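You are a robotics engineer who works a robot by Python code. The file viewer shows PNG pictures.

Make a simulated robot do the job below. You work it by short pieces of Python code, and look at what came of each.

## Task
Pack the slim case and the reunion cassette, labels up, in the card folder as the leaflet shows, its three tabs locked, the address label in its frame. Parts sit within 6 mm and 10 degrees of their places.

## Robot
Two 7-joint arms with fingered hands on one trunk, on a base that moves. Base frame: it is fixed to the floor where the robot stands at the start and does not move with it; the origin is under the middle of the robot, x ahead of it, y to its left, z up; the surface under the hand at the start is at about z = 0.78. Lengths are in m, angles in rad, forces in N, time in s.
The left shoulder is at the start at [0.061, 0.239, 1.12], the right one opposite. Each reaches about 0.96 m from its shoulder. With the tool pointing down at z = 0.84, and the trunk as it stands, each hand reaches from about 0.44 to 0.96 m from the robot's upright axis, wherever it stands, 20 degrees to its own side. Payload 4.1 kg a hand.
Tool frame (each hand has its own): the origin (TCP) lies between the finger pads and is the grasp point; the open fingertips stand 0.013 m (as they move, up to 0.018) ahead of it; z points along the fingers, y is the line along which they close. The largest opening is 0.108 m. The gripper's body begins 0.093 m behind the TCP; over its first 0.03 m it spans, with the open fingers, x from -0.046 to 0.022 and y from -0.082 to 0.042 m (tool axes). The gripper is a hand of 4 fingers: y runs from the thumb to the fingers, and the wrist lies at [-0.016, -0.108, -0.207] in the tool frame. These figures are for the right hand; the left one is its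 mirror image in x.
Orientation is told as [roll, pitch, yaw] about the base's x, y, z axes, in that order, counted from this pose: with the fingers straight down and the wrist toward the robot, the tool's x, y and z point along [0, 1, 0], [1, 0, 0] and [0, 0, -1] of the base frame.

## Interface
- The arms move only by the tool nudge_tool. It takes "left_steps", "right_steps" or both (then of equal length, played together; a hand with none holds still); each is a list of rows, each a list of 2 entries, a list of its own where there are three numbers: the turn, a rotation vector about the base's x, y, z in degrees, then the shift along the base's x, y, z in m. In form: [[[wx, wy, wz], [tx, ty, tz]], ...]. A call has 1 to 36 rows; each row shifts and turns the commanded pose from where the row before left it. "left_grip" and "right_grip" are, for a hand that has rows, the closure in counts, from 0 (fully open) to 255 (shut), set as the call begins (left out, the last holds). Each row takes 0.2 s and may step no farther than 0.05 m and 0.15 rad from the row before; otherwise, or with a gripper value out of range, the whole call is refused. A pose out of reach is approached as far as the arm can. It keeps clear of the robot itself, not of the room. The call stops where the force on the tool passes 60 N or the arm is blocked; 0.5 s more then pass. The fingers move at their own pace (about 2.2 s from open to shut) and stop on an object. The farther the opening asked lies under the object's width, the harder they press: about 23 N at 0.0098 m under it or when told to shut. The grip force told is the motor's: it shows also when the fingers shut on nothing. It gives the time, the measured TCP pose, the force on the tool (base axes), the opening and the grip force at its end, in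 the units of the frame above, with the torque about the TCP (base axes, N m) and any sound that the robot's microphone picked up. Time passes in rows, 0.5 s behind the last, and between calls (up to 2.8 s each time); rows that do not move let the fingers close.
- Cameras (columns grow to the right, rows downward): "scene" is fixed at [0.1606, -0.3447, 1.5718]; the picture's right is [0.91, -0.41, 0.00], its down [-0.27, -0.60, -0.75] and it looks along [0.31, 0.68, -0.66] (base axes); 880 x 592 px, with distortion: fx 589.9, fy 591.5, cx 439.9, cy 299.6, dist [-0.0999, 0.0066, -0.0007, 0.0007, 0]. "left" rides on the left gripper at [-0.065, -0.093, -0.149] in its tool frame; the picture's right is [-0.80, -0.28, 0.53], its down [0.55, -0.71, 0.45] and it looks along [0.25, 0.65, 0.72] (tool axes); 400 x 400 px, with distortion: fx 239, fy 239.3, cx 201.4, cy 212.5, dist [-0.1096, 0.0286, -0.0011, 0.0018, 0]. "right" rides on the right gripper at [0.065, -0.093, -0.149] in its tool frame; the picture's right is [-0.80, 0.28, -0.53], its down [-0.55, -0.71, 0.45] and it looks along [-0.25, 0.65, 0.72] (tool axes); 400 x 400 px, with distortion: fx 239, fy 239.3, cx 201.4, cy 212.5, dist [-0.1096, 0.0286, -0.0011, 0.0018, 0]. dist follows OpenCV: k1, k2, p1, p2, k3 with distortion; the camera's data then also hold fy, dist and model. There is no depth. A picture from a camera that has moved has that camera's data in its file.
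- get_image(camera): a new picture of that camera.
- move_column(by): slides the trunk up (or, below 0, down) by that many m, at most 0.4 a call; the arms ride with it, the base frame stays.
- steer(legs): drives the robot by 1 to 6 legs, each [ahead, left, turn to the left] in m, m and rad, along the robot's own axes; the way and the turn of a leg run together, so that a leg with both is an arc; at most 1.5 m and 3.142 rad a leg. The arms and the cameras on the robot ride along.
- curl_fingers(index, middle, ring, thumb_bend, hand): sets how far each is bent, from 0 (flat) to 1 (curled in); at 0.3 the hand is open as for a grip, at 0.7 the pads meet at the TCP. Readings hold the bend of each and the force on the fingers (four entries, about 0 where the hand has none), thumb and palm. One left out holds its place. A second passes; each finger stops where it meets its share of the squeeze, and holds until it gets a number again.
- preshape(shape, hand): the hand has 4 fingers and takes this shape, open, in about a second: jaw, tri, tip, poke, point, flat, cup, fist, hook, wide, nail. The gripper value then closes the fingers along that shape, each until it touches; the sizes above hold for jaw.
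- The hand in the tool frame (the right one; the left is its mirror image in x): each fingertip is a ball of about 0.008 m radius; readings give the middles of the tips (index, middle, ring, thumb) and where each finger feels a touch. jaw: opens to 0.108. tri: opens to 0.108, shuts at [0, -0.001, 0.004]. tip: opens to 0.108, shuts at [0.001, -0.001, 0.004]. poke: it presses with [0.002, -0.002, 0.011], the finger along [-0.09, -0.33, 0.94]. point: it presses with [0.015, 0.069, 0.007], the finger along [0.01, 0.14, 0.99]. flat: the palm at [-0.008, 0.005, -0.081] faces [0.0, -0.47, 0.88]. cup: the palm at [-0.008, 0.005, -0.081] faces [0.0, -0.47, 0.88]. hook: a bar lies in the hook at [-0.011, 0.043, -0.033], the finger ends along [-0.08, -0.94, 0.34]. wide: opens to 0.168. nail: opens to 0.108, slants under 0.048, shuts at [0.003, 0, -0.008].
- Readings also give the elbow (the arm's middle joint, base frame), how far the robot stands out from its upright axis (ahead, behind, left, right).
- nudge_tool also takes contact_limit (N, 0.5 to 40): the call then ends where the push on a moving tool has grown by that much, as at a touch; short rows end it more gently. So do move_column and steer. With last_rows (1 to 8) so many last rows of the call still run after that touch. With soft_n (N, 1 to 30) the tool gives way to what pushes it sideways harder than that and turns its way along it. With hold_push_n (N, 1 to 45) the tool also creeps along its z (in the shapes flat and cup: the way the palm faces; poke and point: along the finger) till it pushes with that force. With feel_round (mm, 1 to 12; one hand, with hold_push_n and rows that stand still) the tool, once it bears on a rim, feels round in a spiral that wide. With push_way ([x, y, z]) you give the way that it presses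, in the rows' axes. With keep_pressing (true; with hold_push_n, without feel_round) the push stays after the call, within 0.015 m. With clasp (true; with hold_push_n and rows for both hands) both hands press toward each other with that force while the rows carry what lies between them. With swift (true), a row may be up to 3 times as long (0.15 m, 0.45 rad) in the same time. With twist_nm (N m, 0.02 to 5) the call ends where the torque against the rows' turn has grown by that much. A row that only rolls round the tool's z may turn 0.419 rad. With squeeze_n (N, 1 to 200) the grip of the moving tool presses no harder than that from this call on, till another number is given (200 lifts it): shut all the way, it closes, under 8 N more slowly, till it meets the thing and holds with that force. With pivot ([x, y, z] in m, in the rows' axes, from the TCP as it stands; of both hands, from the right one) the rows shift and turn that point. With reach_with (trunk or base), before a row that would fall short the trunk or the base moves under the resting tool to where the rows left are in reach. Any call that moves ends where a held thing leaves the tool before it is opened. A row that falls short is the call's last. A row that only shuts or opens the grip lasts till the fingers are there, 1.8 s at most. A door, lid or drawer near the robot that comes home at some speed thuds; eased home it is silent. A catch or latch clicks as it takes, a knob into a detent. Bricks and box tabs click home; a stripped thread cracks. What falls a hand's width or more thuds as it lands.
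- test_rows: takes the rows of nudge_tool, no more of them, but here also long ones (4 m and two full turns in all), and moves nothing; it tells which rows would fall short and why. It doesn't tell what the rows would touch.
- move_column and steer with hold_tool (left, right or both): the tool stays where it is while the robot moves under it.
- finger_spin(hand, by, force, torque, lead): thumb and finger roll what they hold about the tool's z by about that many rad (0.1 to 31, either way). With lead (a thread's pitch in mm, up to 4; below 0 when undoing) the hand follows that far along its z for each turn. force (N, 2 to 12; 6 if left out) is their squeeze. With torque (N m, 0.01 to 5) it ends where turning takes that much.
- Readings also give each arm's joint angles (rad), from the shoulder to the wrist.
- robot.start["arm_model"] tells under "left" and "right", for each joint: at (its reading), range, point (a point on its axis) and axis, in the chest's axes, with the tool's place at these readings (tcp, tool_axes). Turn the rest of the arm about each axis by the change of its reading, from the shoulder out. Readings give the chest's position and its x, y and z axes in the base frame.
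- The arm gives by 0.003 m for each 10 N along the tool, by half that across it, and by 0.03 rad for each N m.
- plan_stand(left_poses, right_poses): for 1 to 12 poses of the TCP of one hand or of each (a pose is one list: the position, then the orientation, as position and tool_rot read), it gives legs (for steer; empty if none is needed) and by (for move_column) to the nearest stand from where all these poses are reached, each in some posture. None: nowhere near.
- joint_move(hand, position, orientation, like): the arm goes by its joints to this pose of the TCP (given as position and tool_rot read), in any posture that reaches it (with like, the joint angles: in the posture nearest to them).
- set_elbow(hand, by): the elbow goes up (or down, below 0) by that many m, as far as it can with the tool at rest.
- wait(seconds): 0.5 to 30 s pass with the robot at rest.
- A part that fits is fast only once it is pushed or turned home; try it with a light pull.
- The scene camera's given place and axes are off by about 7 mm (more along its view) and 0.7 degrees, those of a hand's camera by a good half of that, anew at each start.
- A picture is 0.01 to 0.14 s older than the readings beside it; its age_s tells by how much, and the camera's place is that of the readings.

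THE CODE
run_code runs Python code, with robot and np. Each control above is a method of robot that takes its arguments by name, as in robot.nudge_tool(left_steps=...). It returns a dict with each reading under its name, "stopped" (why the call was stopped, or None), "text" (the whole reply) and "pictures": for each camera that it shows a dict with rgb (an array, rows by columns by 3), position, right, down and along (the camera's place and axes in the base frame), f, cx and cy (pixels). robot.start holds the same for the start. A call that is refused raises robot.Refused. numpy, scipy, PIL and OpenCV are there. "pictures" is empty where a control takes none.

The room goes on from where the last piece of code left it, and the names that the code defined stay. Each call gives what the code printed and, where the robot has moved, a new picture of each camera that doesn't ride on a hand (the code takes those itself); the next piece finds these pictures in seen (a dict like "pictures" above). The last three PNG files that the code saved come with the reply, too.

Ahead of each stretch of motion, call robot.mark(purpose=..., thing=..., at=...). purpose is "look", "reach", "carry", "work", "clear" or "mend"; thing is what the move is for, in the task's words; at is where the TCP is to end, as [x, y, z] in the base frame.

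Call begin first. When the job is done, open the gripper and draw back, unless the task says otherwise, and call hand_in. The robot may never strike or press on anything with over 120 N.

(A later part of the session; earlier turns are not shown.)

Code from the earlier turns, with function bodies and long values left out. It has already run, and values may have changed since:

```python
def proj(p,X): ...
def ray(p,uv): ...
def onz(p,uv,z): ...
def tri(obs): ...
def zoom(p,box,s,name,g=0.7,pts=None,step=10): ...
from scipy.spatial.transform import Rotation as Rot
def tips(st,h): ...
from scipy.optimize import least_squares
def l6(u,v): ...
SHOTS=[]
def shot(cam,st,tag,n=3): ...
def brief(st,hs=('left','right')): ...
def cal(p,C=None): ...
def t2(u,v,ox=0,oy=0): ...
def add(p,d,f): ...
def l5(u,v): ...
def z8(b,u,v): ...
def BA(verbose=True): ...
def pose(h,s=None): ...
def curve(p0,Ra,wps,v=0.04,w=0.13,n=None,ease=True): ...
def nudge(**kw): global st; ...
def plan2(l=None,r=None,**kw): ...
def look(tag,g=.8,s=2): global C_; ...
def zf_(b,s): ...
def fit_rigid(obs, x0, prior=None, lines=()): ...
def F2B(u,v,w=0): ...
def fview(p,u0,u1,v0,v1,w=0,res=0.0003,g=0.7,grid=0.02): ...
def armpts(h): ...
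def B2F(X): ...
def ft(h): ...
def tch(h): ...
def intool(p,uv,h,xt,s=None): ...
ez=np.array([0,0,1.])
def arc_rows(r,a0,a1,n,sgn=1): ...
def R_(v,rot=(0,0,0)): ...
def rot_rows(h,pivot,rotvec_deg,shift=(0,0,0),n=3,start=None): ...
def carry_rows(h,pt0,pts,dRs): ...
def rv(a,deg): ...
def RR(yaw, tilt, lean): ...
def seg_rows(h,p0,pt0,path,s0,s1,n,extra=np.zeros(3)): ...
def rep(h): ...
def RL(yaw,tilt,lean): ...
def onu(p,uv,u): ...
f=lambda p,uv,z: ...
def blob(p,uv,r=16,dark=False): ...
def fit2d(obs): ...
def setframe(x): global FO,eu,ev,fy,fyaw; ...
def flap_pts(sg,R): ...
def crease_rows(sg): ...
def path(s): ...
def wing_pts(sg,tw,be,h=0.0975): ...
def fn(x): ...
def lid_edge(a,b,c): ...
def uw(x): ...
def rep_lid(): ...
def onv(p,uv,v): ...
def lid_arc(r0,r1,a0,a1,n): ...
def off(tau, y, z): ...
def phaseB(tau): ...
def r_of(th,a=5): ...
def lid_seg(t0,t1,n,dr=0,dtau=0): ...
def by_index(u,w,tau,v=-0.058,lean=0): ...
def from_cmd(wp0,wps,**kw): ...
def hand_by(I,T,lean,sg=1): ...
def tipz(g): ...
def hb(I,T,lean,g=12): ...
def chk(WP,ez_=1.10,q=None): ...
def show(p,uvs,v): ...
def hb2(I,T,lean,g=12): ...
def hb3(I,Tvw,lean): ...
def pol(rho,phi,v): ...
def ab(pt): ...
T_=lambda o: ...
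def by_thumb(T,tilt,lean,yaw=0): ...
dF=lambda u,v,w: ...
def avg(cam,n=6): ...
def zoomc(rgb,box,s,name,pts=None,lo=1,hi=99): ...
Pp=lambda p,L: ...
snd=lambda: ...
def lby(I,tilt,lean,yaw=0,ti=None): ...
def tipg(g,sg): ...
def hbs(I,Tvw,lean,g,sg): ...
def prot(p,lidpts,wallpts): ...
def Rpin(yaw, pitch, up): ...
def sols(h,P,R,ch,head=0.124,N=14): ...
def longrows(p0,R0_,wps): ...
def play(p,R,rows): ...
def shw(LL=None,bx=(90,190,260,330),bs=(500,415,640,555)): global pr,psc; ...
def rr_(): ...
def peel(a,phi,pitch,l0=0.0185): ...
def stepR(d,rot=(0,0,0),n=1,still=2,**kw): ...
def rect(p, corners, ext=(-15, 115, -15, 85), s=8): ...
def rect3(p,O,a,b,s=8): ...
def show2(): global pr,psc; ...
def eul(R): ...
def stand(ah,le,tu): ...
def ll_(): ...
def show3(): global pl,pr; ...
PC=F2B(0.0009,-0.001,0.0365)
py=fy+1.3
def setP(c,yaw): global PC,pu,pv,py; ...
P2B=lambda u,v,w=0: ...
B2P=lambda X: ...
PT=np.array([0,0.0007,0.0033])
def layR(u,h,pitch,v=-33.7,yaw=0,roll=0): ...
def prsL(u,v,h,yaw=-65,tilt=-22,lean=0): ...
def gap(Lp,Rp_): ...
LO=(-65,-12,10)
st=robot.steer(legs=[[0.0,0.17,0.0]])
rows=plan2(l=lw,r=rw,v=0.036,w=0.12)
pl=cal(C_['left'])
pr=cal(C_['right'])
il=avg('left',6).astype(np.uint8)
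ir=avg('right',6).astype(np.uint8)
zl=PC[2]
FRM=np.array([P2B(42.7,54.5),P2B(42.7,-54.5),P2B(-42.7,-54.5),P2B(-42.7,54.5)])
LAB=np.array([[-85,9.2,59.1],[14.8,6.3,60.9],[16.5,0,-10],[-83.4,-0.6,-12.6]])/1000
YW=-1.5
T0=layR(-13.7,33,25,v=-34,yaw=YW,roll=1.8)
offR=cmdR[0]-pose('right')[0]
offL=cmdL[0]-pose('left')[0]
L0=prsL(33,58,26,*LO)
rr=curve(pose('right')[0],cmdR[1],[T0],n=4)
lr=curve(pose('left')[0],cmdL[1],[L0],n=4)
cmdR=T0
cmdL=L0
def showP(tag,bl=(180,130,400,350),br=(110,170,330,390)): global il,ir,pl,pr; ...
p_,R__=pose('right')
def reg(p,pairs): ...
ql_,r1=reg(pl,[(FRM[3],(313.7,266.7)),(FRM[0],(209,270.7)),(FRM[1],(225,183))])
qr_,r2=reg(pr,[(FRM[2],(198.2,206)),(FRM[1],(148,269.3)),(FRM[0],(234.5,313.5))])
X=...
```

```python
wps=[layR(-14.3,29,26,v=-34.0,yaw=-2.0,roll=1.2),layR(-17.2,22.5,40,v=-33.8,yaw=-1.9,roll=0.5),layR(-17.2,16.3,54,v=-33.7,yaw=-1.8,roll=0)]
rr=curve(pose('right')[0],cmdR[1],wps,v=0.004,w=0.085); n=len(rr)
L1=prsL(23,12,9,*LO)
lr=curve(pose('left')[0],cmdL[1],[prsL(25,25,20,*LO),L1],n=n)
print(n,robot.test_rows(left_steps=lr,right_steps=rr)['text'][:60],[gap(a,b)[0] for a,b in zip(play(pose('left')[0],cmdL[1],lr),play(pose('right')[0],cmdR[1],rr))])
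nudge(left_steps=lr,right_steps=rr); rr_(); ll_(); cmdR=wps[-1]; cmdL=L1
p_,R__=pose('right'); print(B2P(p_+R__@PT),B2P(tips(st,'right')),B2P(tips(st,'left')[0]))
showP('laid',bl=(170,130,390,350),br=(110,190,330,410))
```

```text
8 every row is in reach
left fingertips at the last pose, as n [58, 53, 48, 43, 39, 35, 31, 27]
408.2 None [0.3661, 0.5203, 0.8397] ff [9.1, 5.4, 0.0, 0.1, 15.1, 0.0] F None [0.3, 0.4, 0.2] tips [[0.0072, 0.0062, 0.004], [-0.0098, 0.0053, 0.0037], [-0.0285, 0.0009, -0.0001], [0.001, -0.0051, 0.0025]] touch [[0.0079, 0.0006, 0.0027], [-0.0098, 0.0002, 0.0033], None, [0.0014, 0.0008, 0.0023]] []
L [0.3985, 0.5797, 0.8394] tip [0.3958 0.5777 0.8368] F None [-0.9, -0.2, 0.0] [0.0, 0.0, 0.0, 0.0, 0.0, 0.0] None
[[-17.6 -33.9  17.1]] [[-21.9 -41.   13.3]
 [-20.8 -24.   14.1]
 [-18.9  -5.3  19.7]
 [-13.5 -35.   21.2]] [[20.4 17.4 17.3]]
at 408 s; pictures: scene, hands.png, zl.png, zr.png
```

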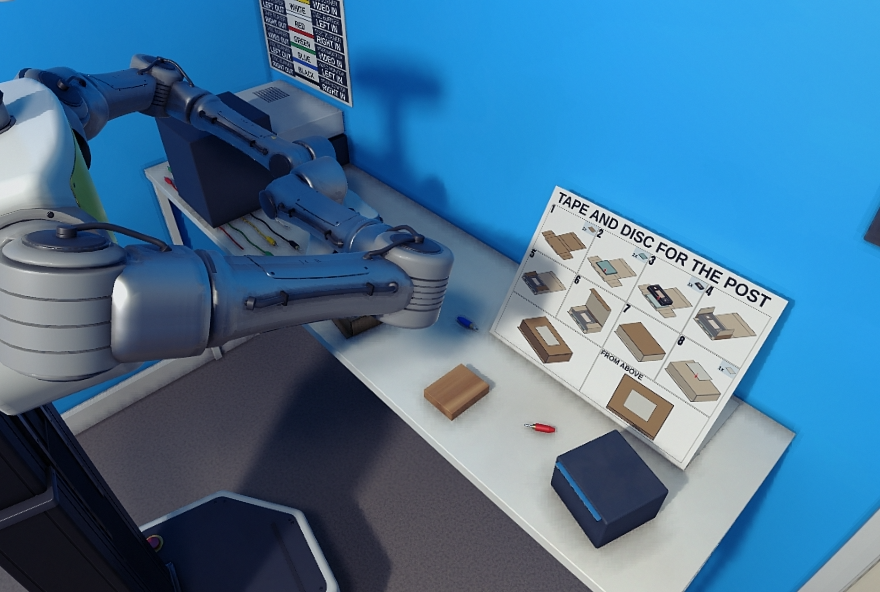

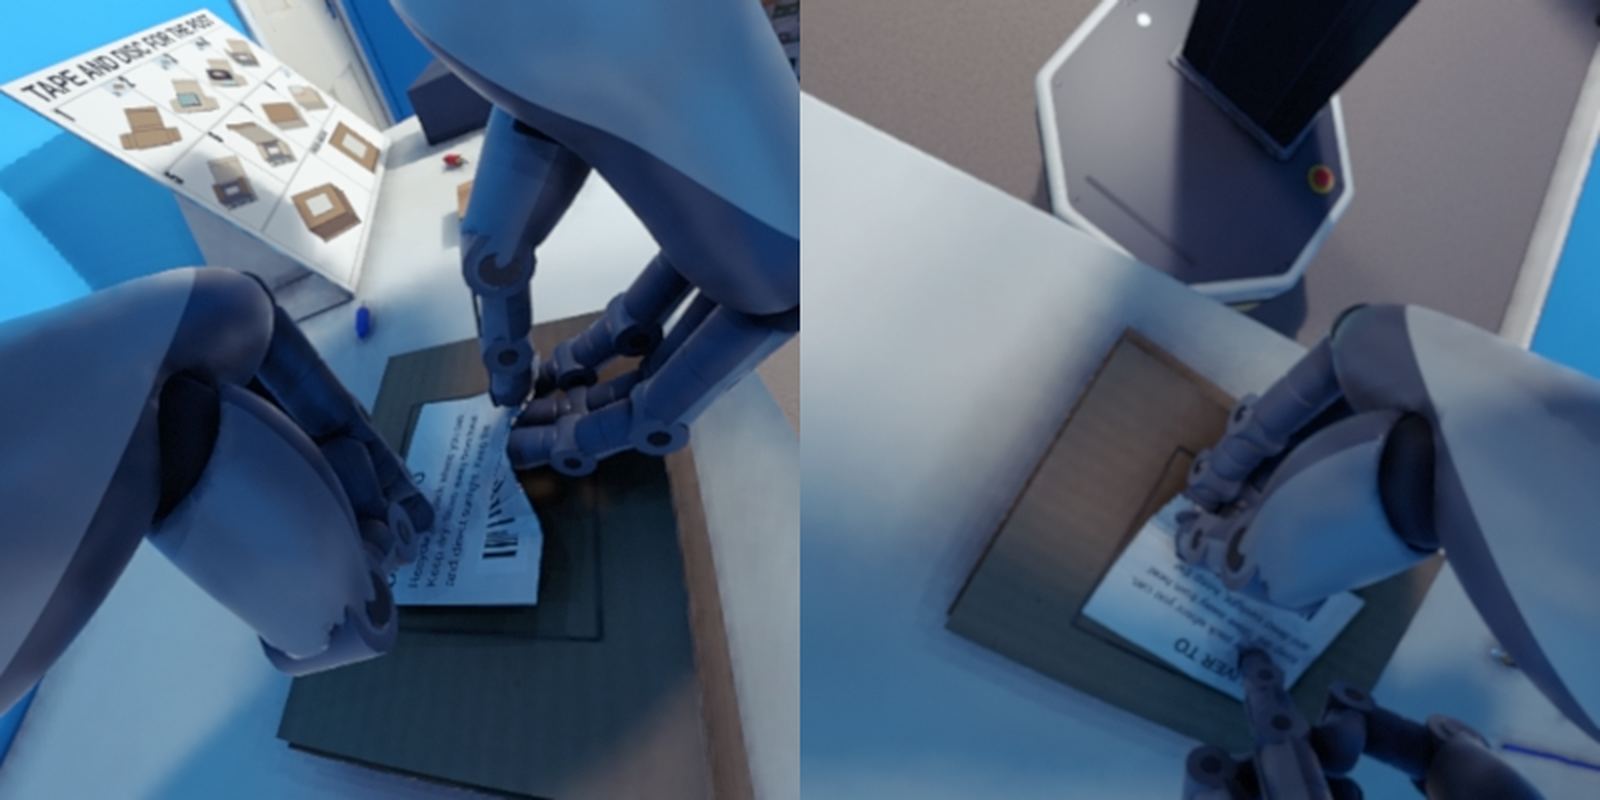

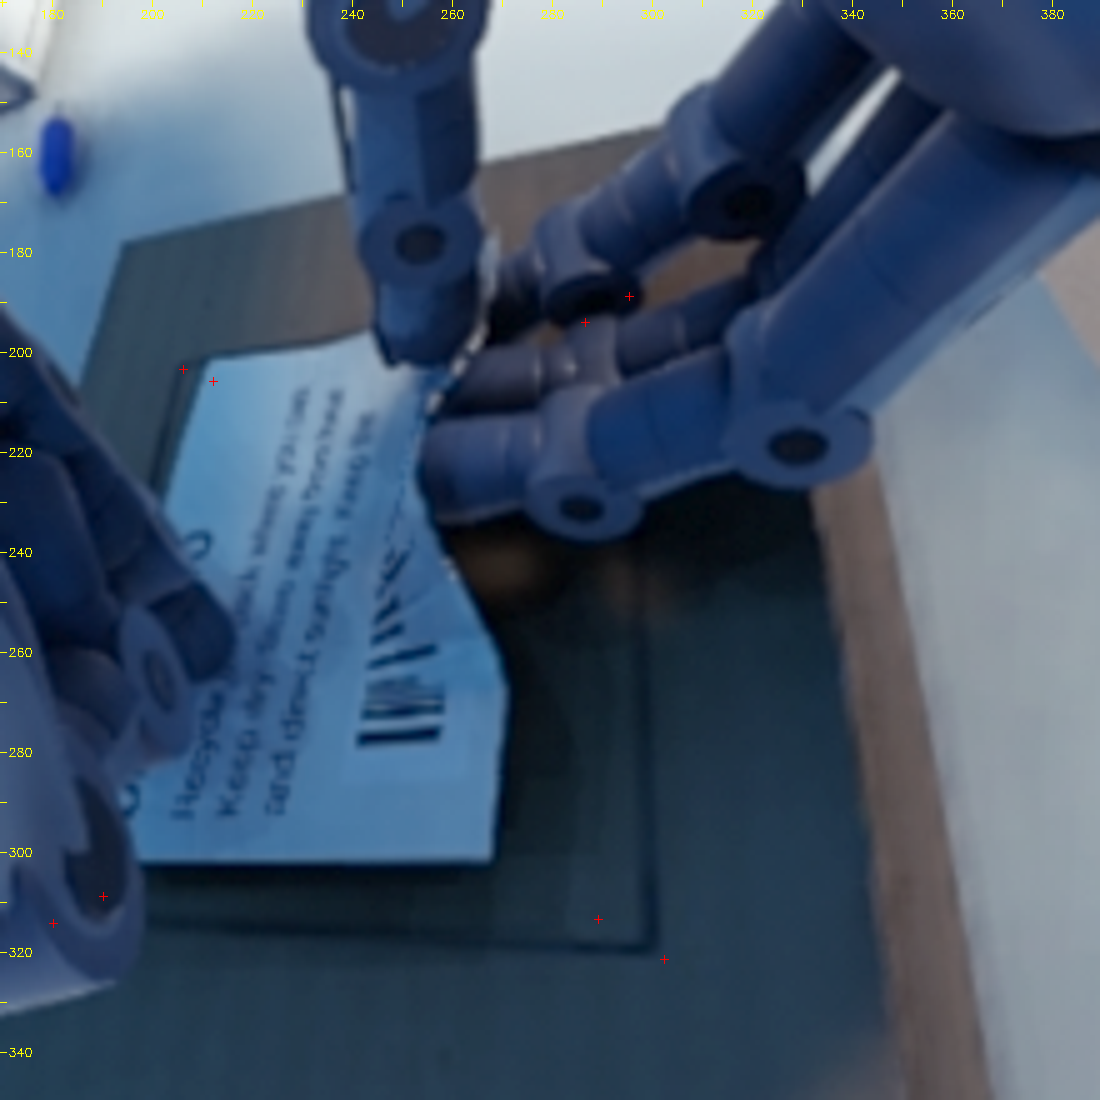

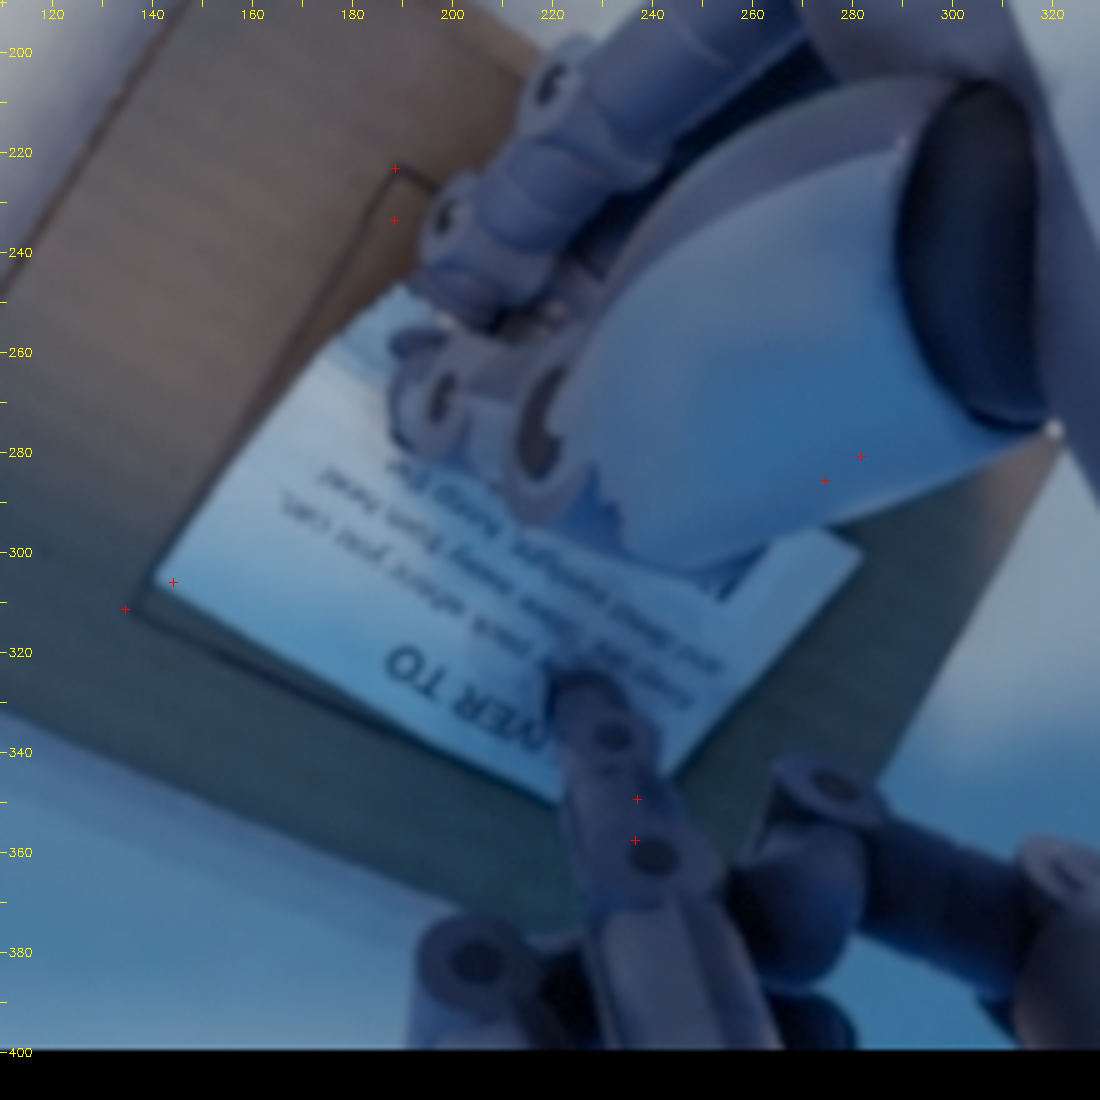

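```python
LID=np.array([P2B(66,97.5),P2B(66,-97.5)])
ql_,r1=reg(pl,[(FRM[3],(300.5,319.3)),(FRM[1],(205,201.7))])
qr_,r2=reg(pr,[(FRM[2],(189,222.5)),(FRM[1],(136,311.7))])
print(r1,r2)
for nm,a,b in [('FR',(210.3,201.5),(139.7,305.5)),('NL',(268.2,302),(282.3,300.5))]:
    X,res=tri([(ql_,a),(qr_,b)]); print(nm,B2P(X),res)
# left edge as a line from both views
def plane(p,a,b): 
    n=np.cross(ray(p,a)[0],ray(p,b)[0]); return n/np.linalg.norm(n),p['position']
def hit(p,uv,pln): d=ray(p,uv)[0]; return p['position']+d*((pln[1]-p['position'])@pln[0])/(d@pln[0])
pln=plane(ql_,(268.2,302),(198,302))
for uv in [(282.3,300.5),(263,324),(244.5,346)]: print('left edge',B2P(hit(qr_,uv,pln)))
# FL corner = crossing of far edge and left edge in the right view
def cross(a,b,c,d):
    l1=np.cross(np.r_[a,1],np.r_[b,1]); l2=np.cross(np.r_[c,1],np.r_[d,1]); x=np.cross(l1,l2); return x[:2]/x[2]
flr=cross((190,335),(221,351),(263,324),(244.5,346)); print(flr,'FL',B2P(hit(qr_,flr,pln)))
zoomc(ir,(125,285,295,375),9,'zr.png'); zoomc(il,(180,185,320,330),8,'zl.png')
```

```text
[ 0.  -0.   0.   0.1] [ 0.3  0.3 -0.3 -0.2]
FR [[ 36.9 -54.1  -0.4]] [array([ 0., -0.]), array([-0.,  0.])]
NL [[-26.8  50.5  17.7]] [array([-0.9,  0.1]), array([ 0.2, -0.6])]
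left edge [[-26.3  50.6  17.9]]
left edge [[ 1.  49.5 12.5]]
left edge [[27.8 48.5  7.2]]
[234.45552147 357.94478528] FL [[42.9 48.   4.4]]
at 408 s; pictures: zr.png, zl.png
```

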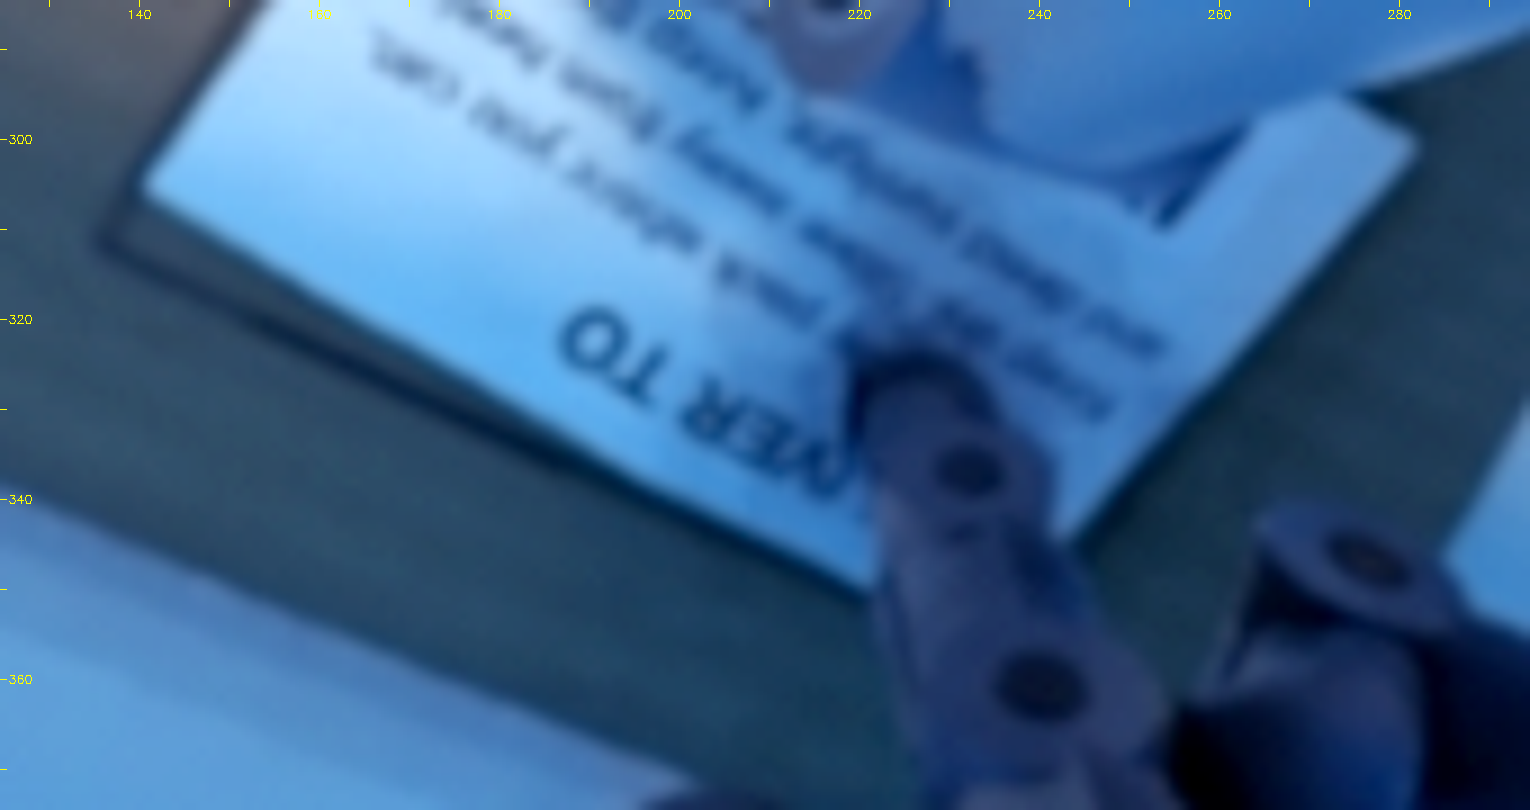

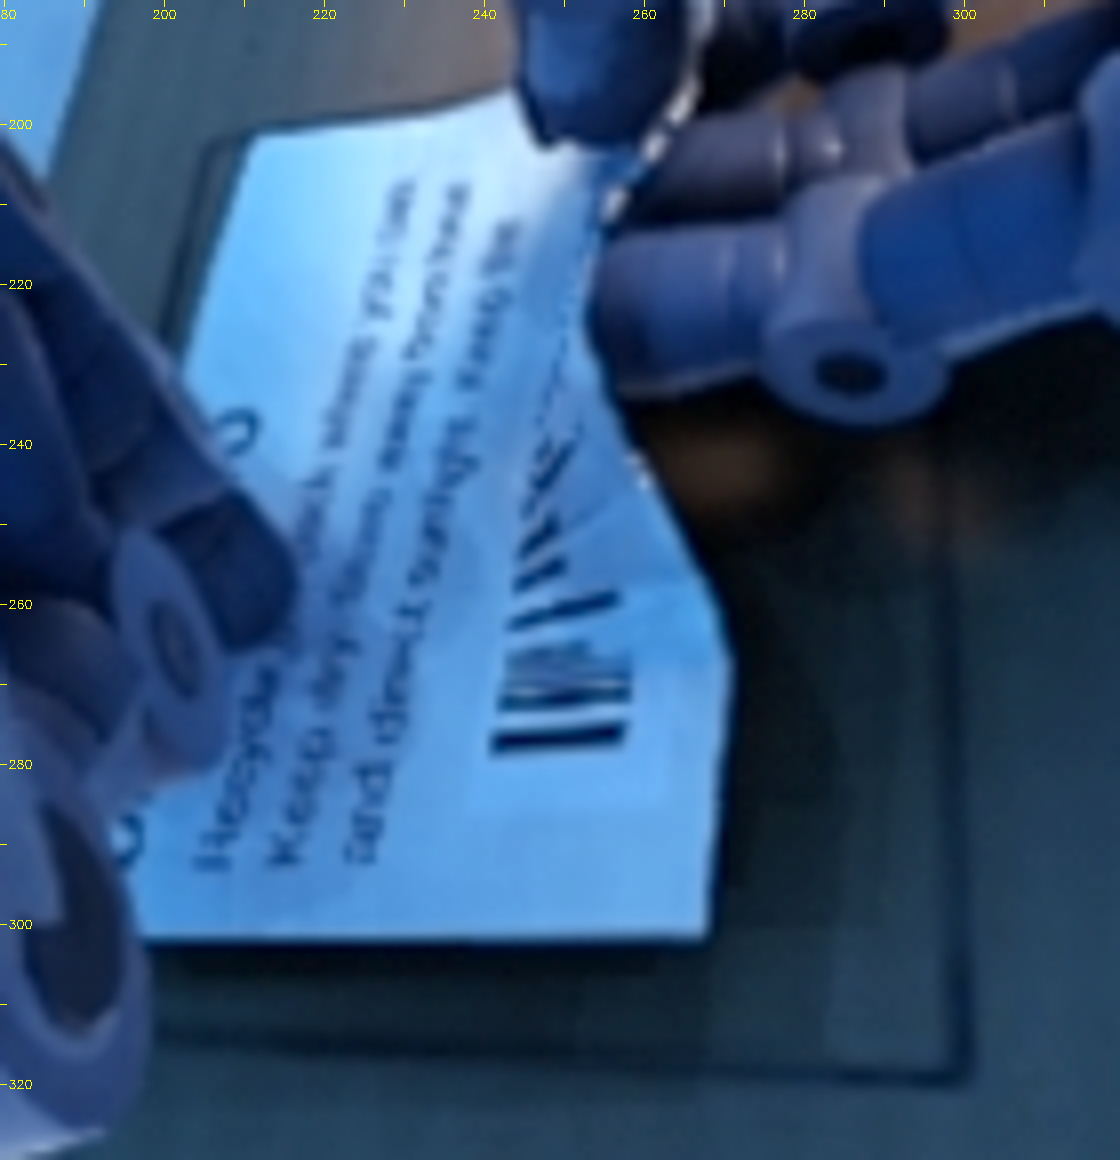

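```python
p_,R__=pose('right'); pin=p_+R__@PT
Rn=rv(ez,3.1).as_matrix()@rv(pu,-2.5).as_matrix()@cmdR[1]
Pn=pin+(-2.9*pu+0.5*pv-0.5*ez)/1000-Rn@PT
nudge(right_steps=curve(pin-cmdR[1]@PT,cmdR[1],[(Pn,Rn)],n=3)); rr_(); cmdR=(Pn,Rn)
p_,R__=pose('right'); print(B2P(p_+R__@PT),B2P(tips(st,'right')),B2P(tips(st,'left')[0]))
showP('laid2',bl=(170,130,390,350),br=(110,190,330,400))
zoomc(ir,(125,210,295,375),7,'zr.png'); zoomc(il,(180,185,320,330),8,'zl.png')
```

```text
409.4 None [0.3632, 0.5197, 0.8383] ff [9.1, 5.4, 0.0, 0.0, 15.1, 0.0] F None [-0.3, -0.6, 0.0] tips [[0.0072, 0.0062, 0.004], [-0.0098, 0.0053, 0.0037], [-0.0285, 0.0009, -0.0001], [0.001, -0.0051, 0.0025]] touch [[0.0088, 0.0007, 0.0029], [-0.0087, 0.0002, 0.0032], None, [0.0015, 0.0008, 0.0024]] []
[[-20.6 -34.   15.7]] [[-24.5 -41.5  12.3]
 [-24.3 -24.5  12.2]
 [-23.4  -5.5  17. ]
 [-16.4 -34.7  19.8]] [[20.5 17.6 17.5]]
at 409 s; pictures: scene, hands.png, zr.png, zl.png
```

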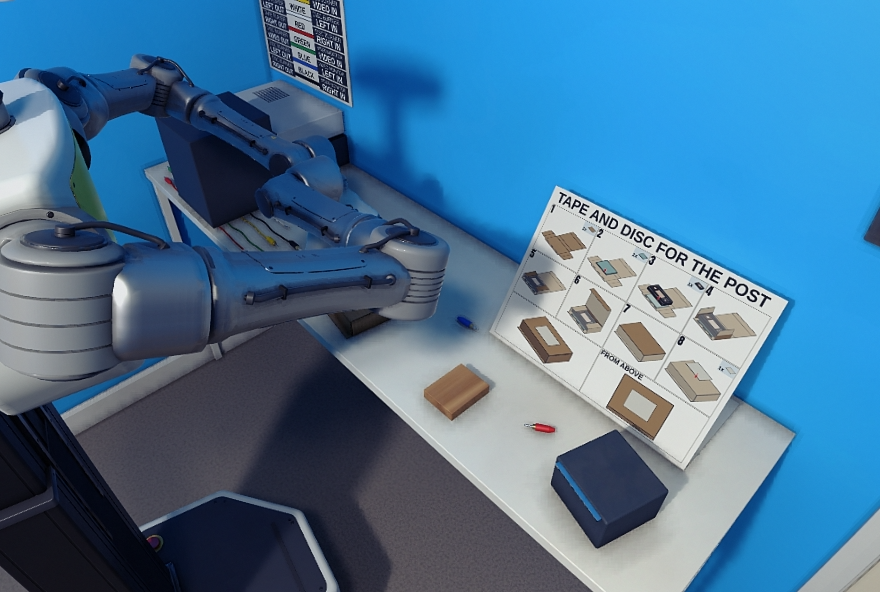

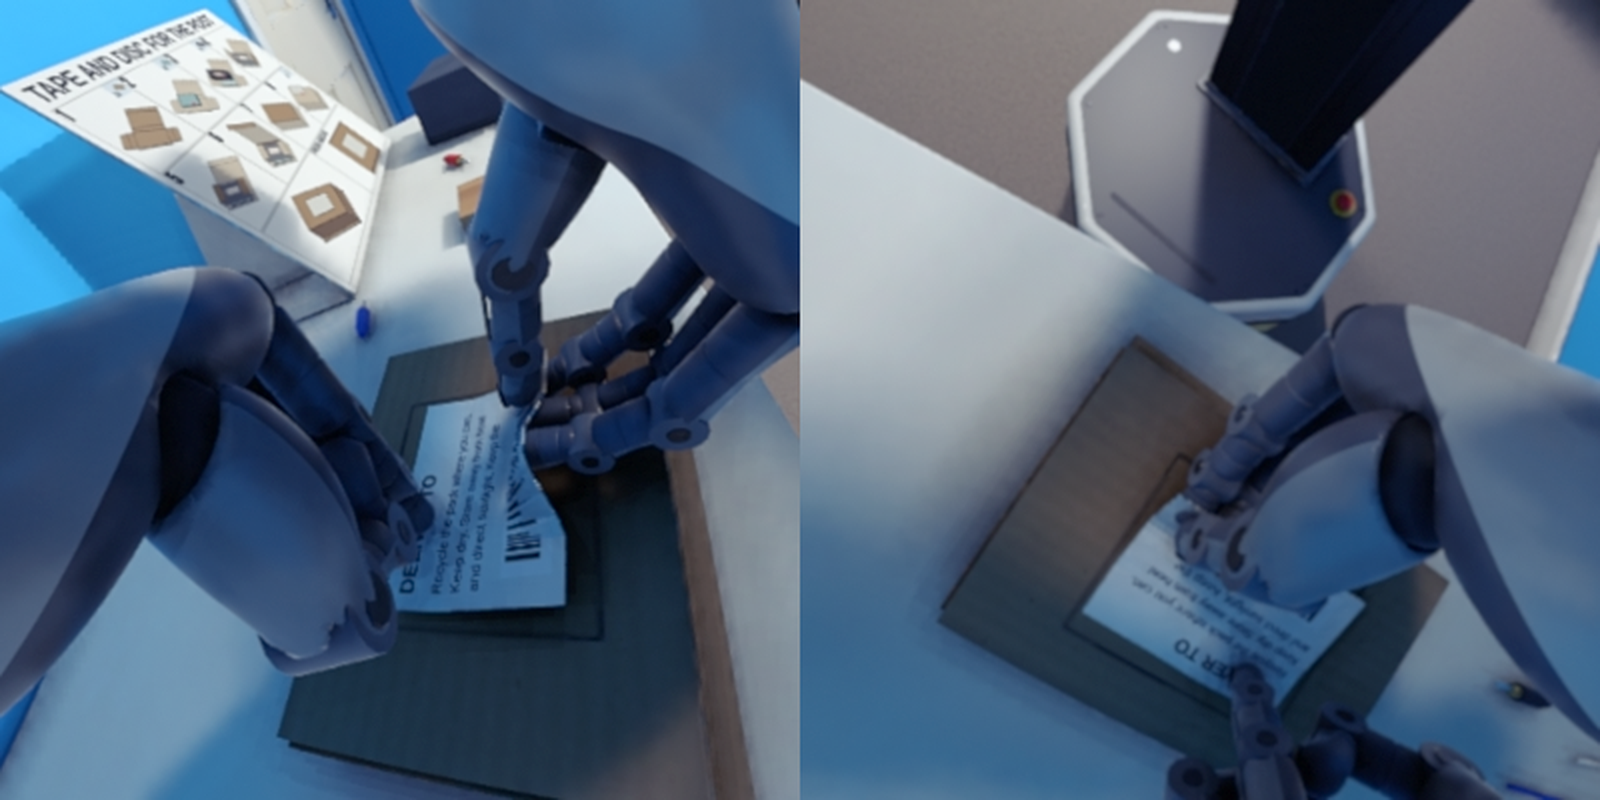

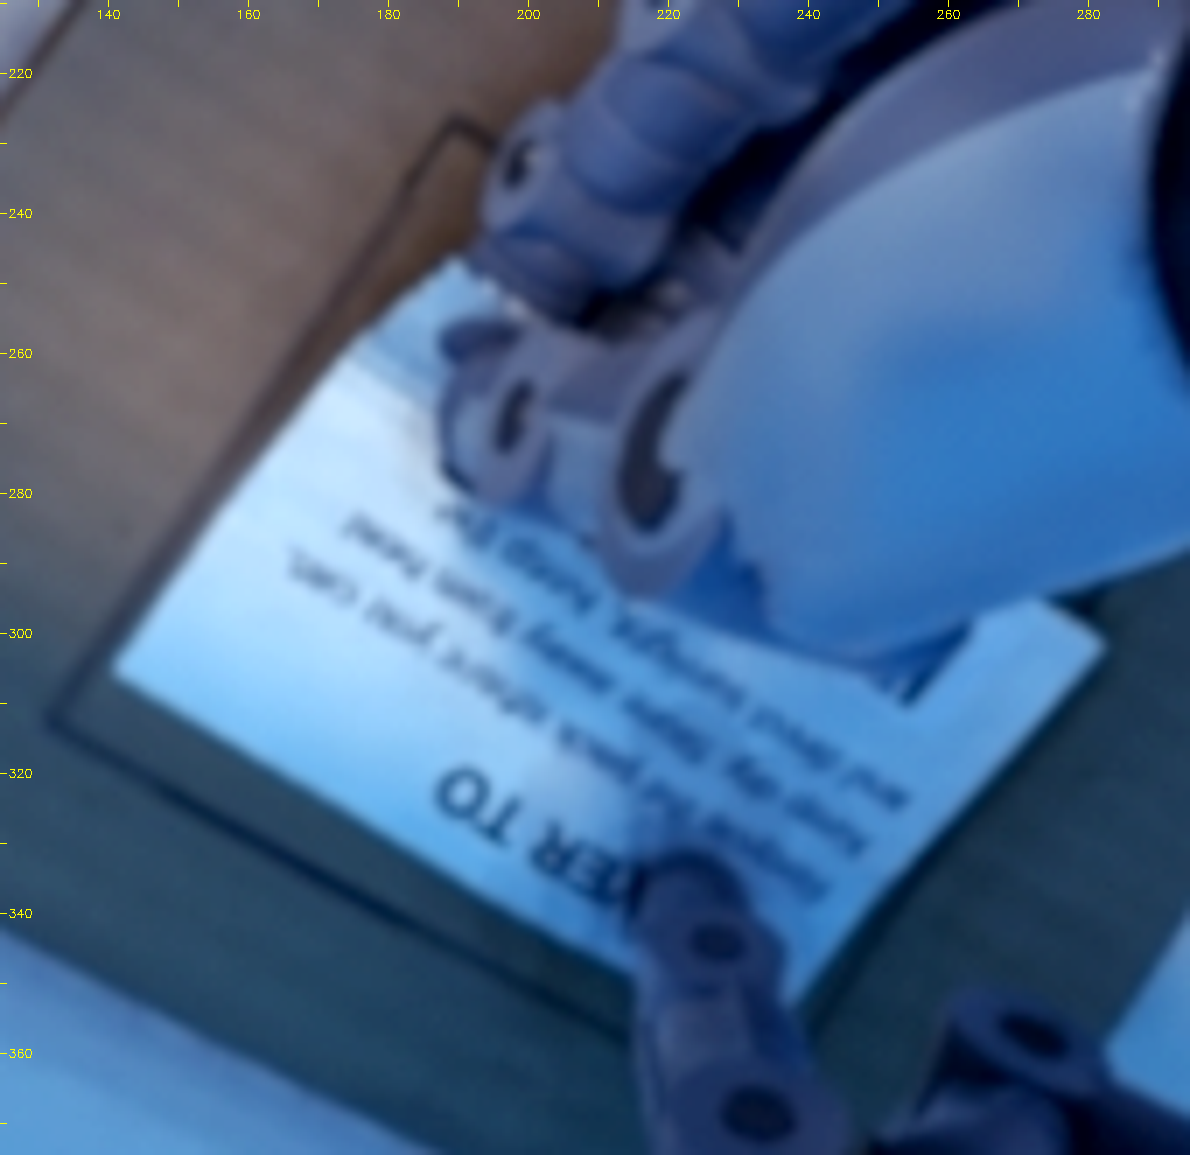

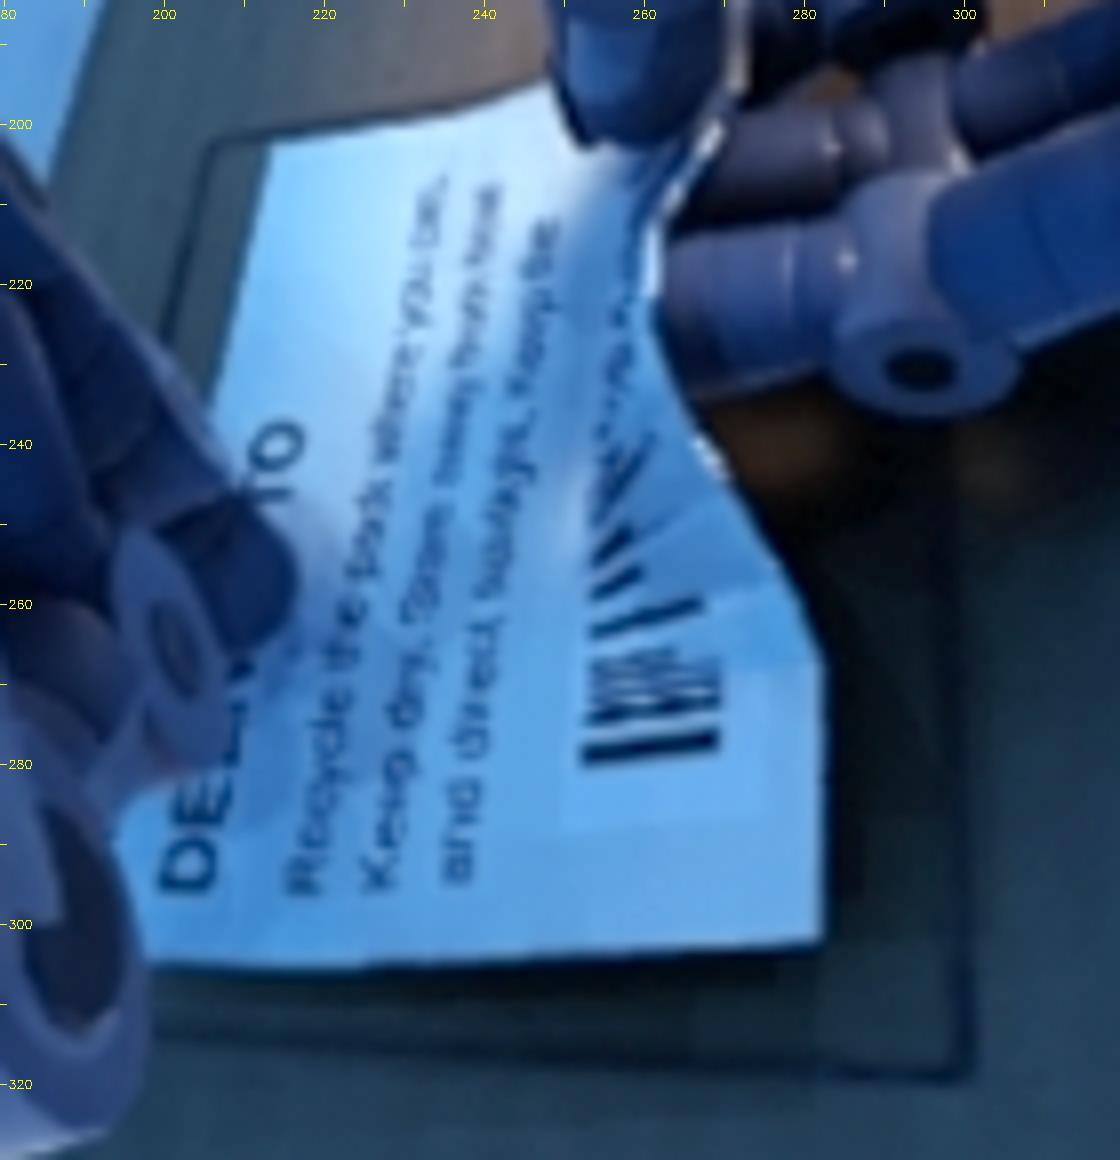

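```python
print(cmdL, cmdR, LO)
print(st['text'])
showP('z0')
```

```text
(array([0.39758098, 0.57887802, 0.8395605 ]), array([[ 0.80320167,  0.59372966, -0.04849923],
       [ 0.57454245, -0.79360199, -0.20024199],
       [-0.1573787 ,  0.13296983, -0.97854533]])) (array([0.36314759, 0.52033383, 0.83919888]), array([[ 0.19981729, -0.78674464,  0.58404274],
       [-0.97886275, -0.18680382,  0.08325897],
       [ 0.04359786, -0.58833426, -0.80744165]])) (-65, -12, 10)
t: 409.4
left_position: [0.3986, 0.5799, 0.8396]
left_tool_rot: [-0.159, -0.132, -0.925]
left_contact_force: [-0.4, -0.2, -0.1]
left_moment: [0.01, 0.01, -0.02]
left_grip_width: 0.0
left_finger_force: 0.0
left_shape: poke
left_bend: [0.71, 0.93, 0.95, 1.0]
left_finger forces: [0.0, 0.1, 0.0, 0.0, 0.1, 0.0]
left_fingertips: [[-0.0029, -0.0004, 0.0031], [0.0102, -0.0038, -0.0509], [0.026, -0.0088, -0.0595], [-0.0064, -0.003, -0.0443]]
left_joint angles: [0.724, 1.176, -1.183, 2.037, 1.401, -0.504, -0.15]
left_elbow: [0.0928, 0.9, 1.1553]
right_position: [0.3632, 0.5197, 0.8383]
right_tool_rot: [0.059, 0.626, -2.905]
right_contact_force: [-0.3, -0.6, 0.0]
right_moment: [-0.02, 0.01, 0.01]
right_grip_width: 0.0
right_finger_force: 19.9
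right_shape: jaw
right_bend: [0.7, 0.71, 0.71, 0.71]
right_finger forces: [9.1, 5.4, 0.0, 0.0, 15.1, 0.0]
right_fingertips: [[0.0072, 0.0062, 0.004], [-0.0098, 0.0053, 0.0037], [-0.0285, 0.0009, -0.0001], [0.001, -0.0051, 0.0025]]
right_touch: [[0.0088, 0.0007, 0.0029], [-0.0087, 0.0002, 0.0032], -, [0.0015, 0.0008, 0.0024]]
right_joint angles: [1.21, 0.106, -1.461, 1.679, 1.182, -1.531, -1.407]
right_elbow: [0.3495, 0.1985, 1.1131]
right joints allow a turn about the tool's z of: [2.443, -0.524]
trunk travel left (down, up): [-0.758, 0.182]
robot x, y, heading: [-0.1059, 0.3122, 0.123]
stands out: [0.6, 0.289, 0.631, 0.309]
chest position: [-0.1002, 0.3176, 1.252]
chest axes: [[0.9923, 0.124, -0.0039], [-0.124, 0.9923, -0.0021], [0.0036, 0.0025, 1.0]]
at 409 s; pictures: hands.png, zl.png, zr.png
```

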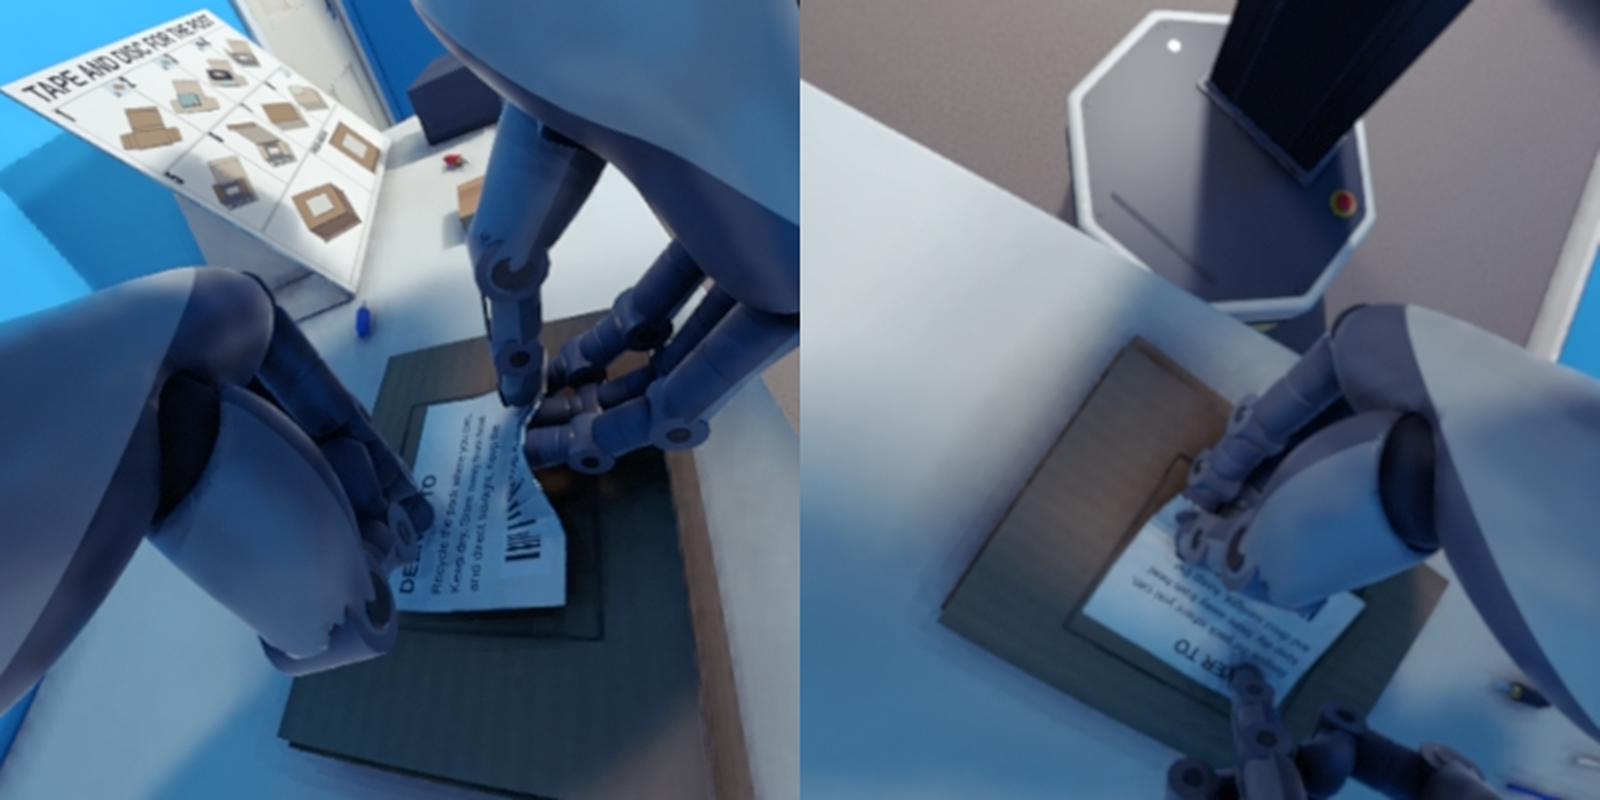

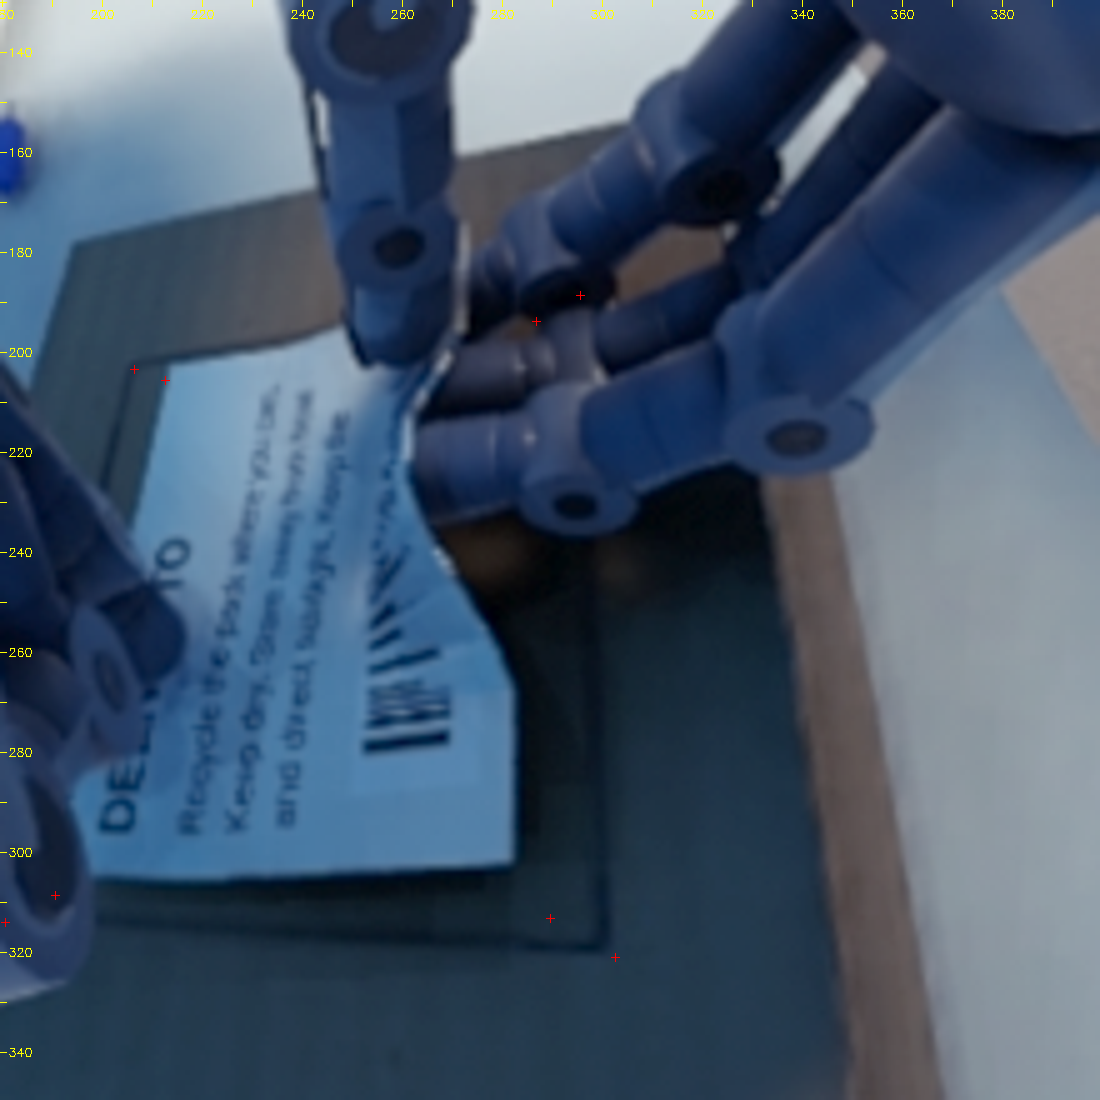

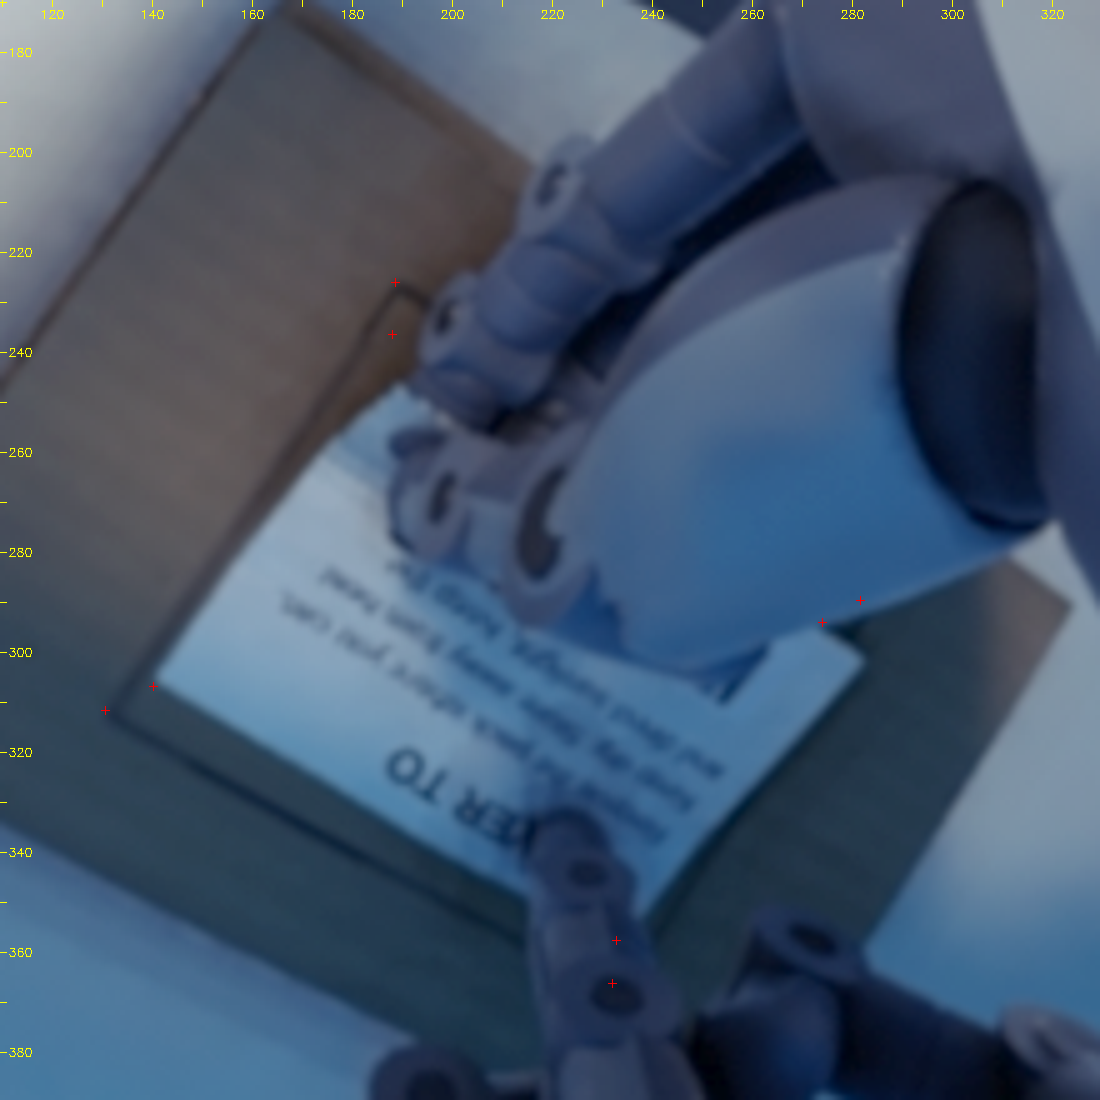

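```python
tL=B2P(tips(st,'left')[0]); print(tL)
d1=P2B(23,7,12.5)-P2B(*tL)
d2=np.array([0,0,-0.0025])
robot.mark(purpose="work",thing="address label",at=(pose('left')[0]+d1+3*d2).tolist())
rows=[R_(d1/2)]*2+[R_(d2)]*4+[R_([0,0,0])]*2
nudge(left_steps=rows,contact_limit=8)
print(st['t'],st['stopped']); ll_(); print(B2P(tips(st,'left')[0])); rr_()
showP('z1')
```

```text
[[20.5 17.6 17.5]]
Traceback (most recent call last):
  File "code265", line 3, in <module>
    d1=P2B(23,7,12.5)-P2B(*tL)
                      ~~~^^^^^
TypeError: <lambda>() missing 1 required positional argument: 'v'
at 409 s; pictures: none, as the robot has not moved
```

```python
tL=B2P(tips(st,'left')[0])[0]; print(tL)
d1=P2B(23,7,12.5)-P2B(*tL)
d2=np.array([0,0,-0.0025])
robot.mark(purpose="work",thing="address label",at=(pose('left')[0]+d1+3*d2).tolist())
rows=[R_(d1/2)]*2+[R_(d2)]*4+[R_([0,0,0])]*2
nudge(left_steps=rows,contact_limit=8)
print(st['t'],st['stopped']); ll_(); print(B2P(tips(st,'left')[0])); rr_()
showP('z1')
```

```text
[20.5 17.6 17.5]
411.4 stopped in row 7 (left hand): the force on the tool changed by as much as was asked; the commanded pose now lies on the row's line, as far along as the tool got
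L [0.404, 0.5689, 0.8302] tip [0.4024 0.5673 0.8276] F None [-0.2, 0.6, 1.6] [1.6, 0.0, 0.0, 0.0, 0.0, 0.0] [[0.0035, 0.0023, 0.0102], None, None, None]
[[25.1  5.9  8.1]]
411.4 stopped in row 7 (left hand): the force on the tool changed by as much as was asked; the commanded pose now lies on the row's line, as far along as the tool got [0.3637, 0.52, 0.8382] ff [9.3, 5.4, 0.0, 0.1, 15.1, 0.0] F None [0.0, -0.4, -0.1] tips [[0.0072, 0.0062, 0.004], [-0.0098, 0.0053, 0.0037], [-0.0285, 0.0009, -0.0001], [0.001, -0.0051, 0.0025]] touch [[0.0087, 0.0009, 0.0034], [-0.0106, -0.0004, 0.0028], None, [0.0016, -0.0003, 0.0025]] []
at 411 s; pictures: scene, hands.png, zl.png, zr.png
```

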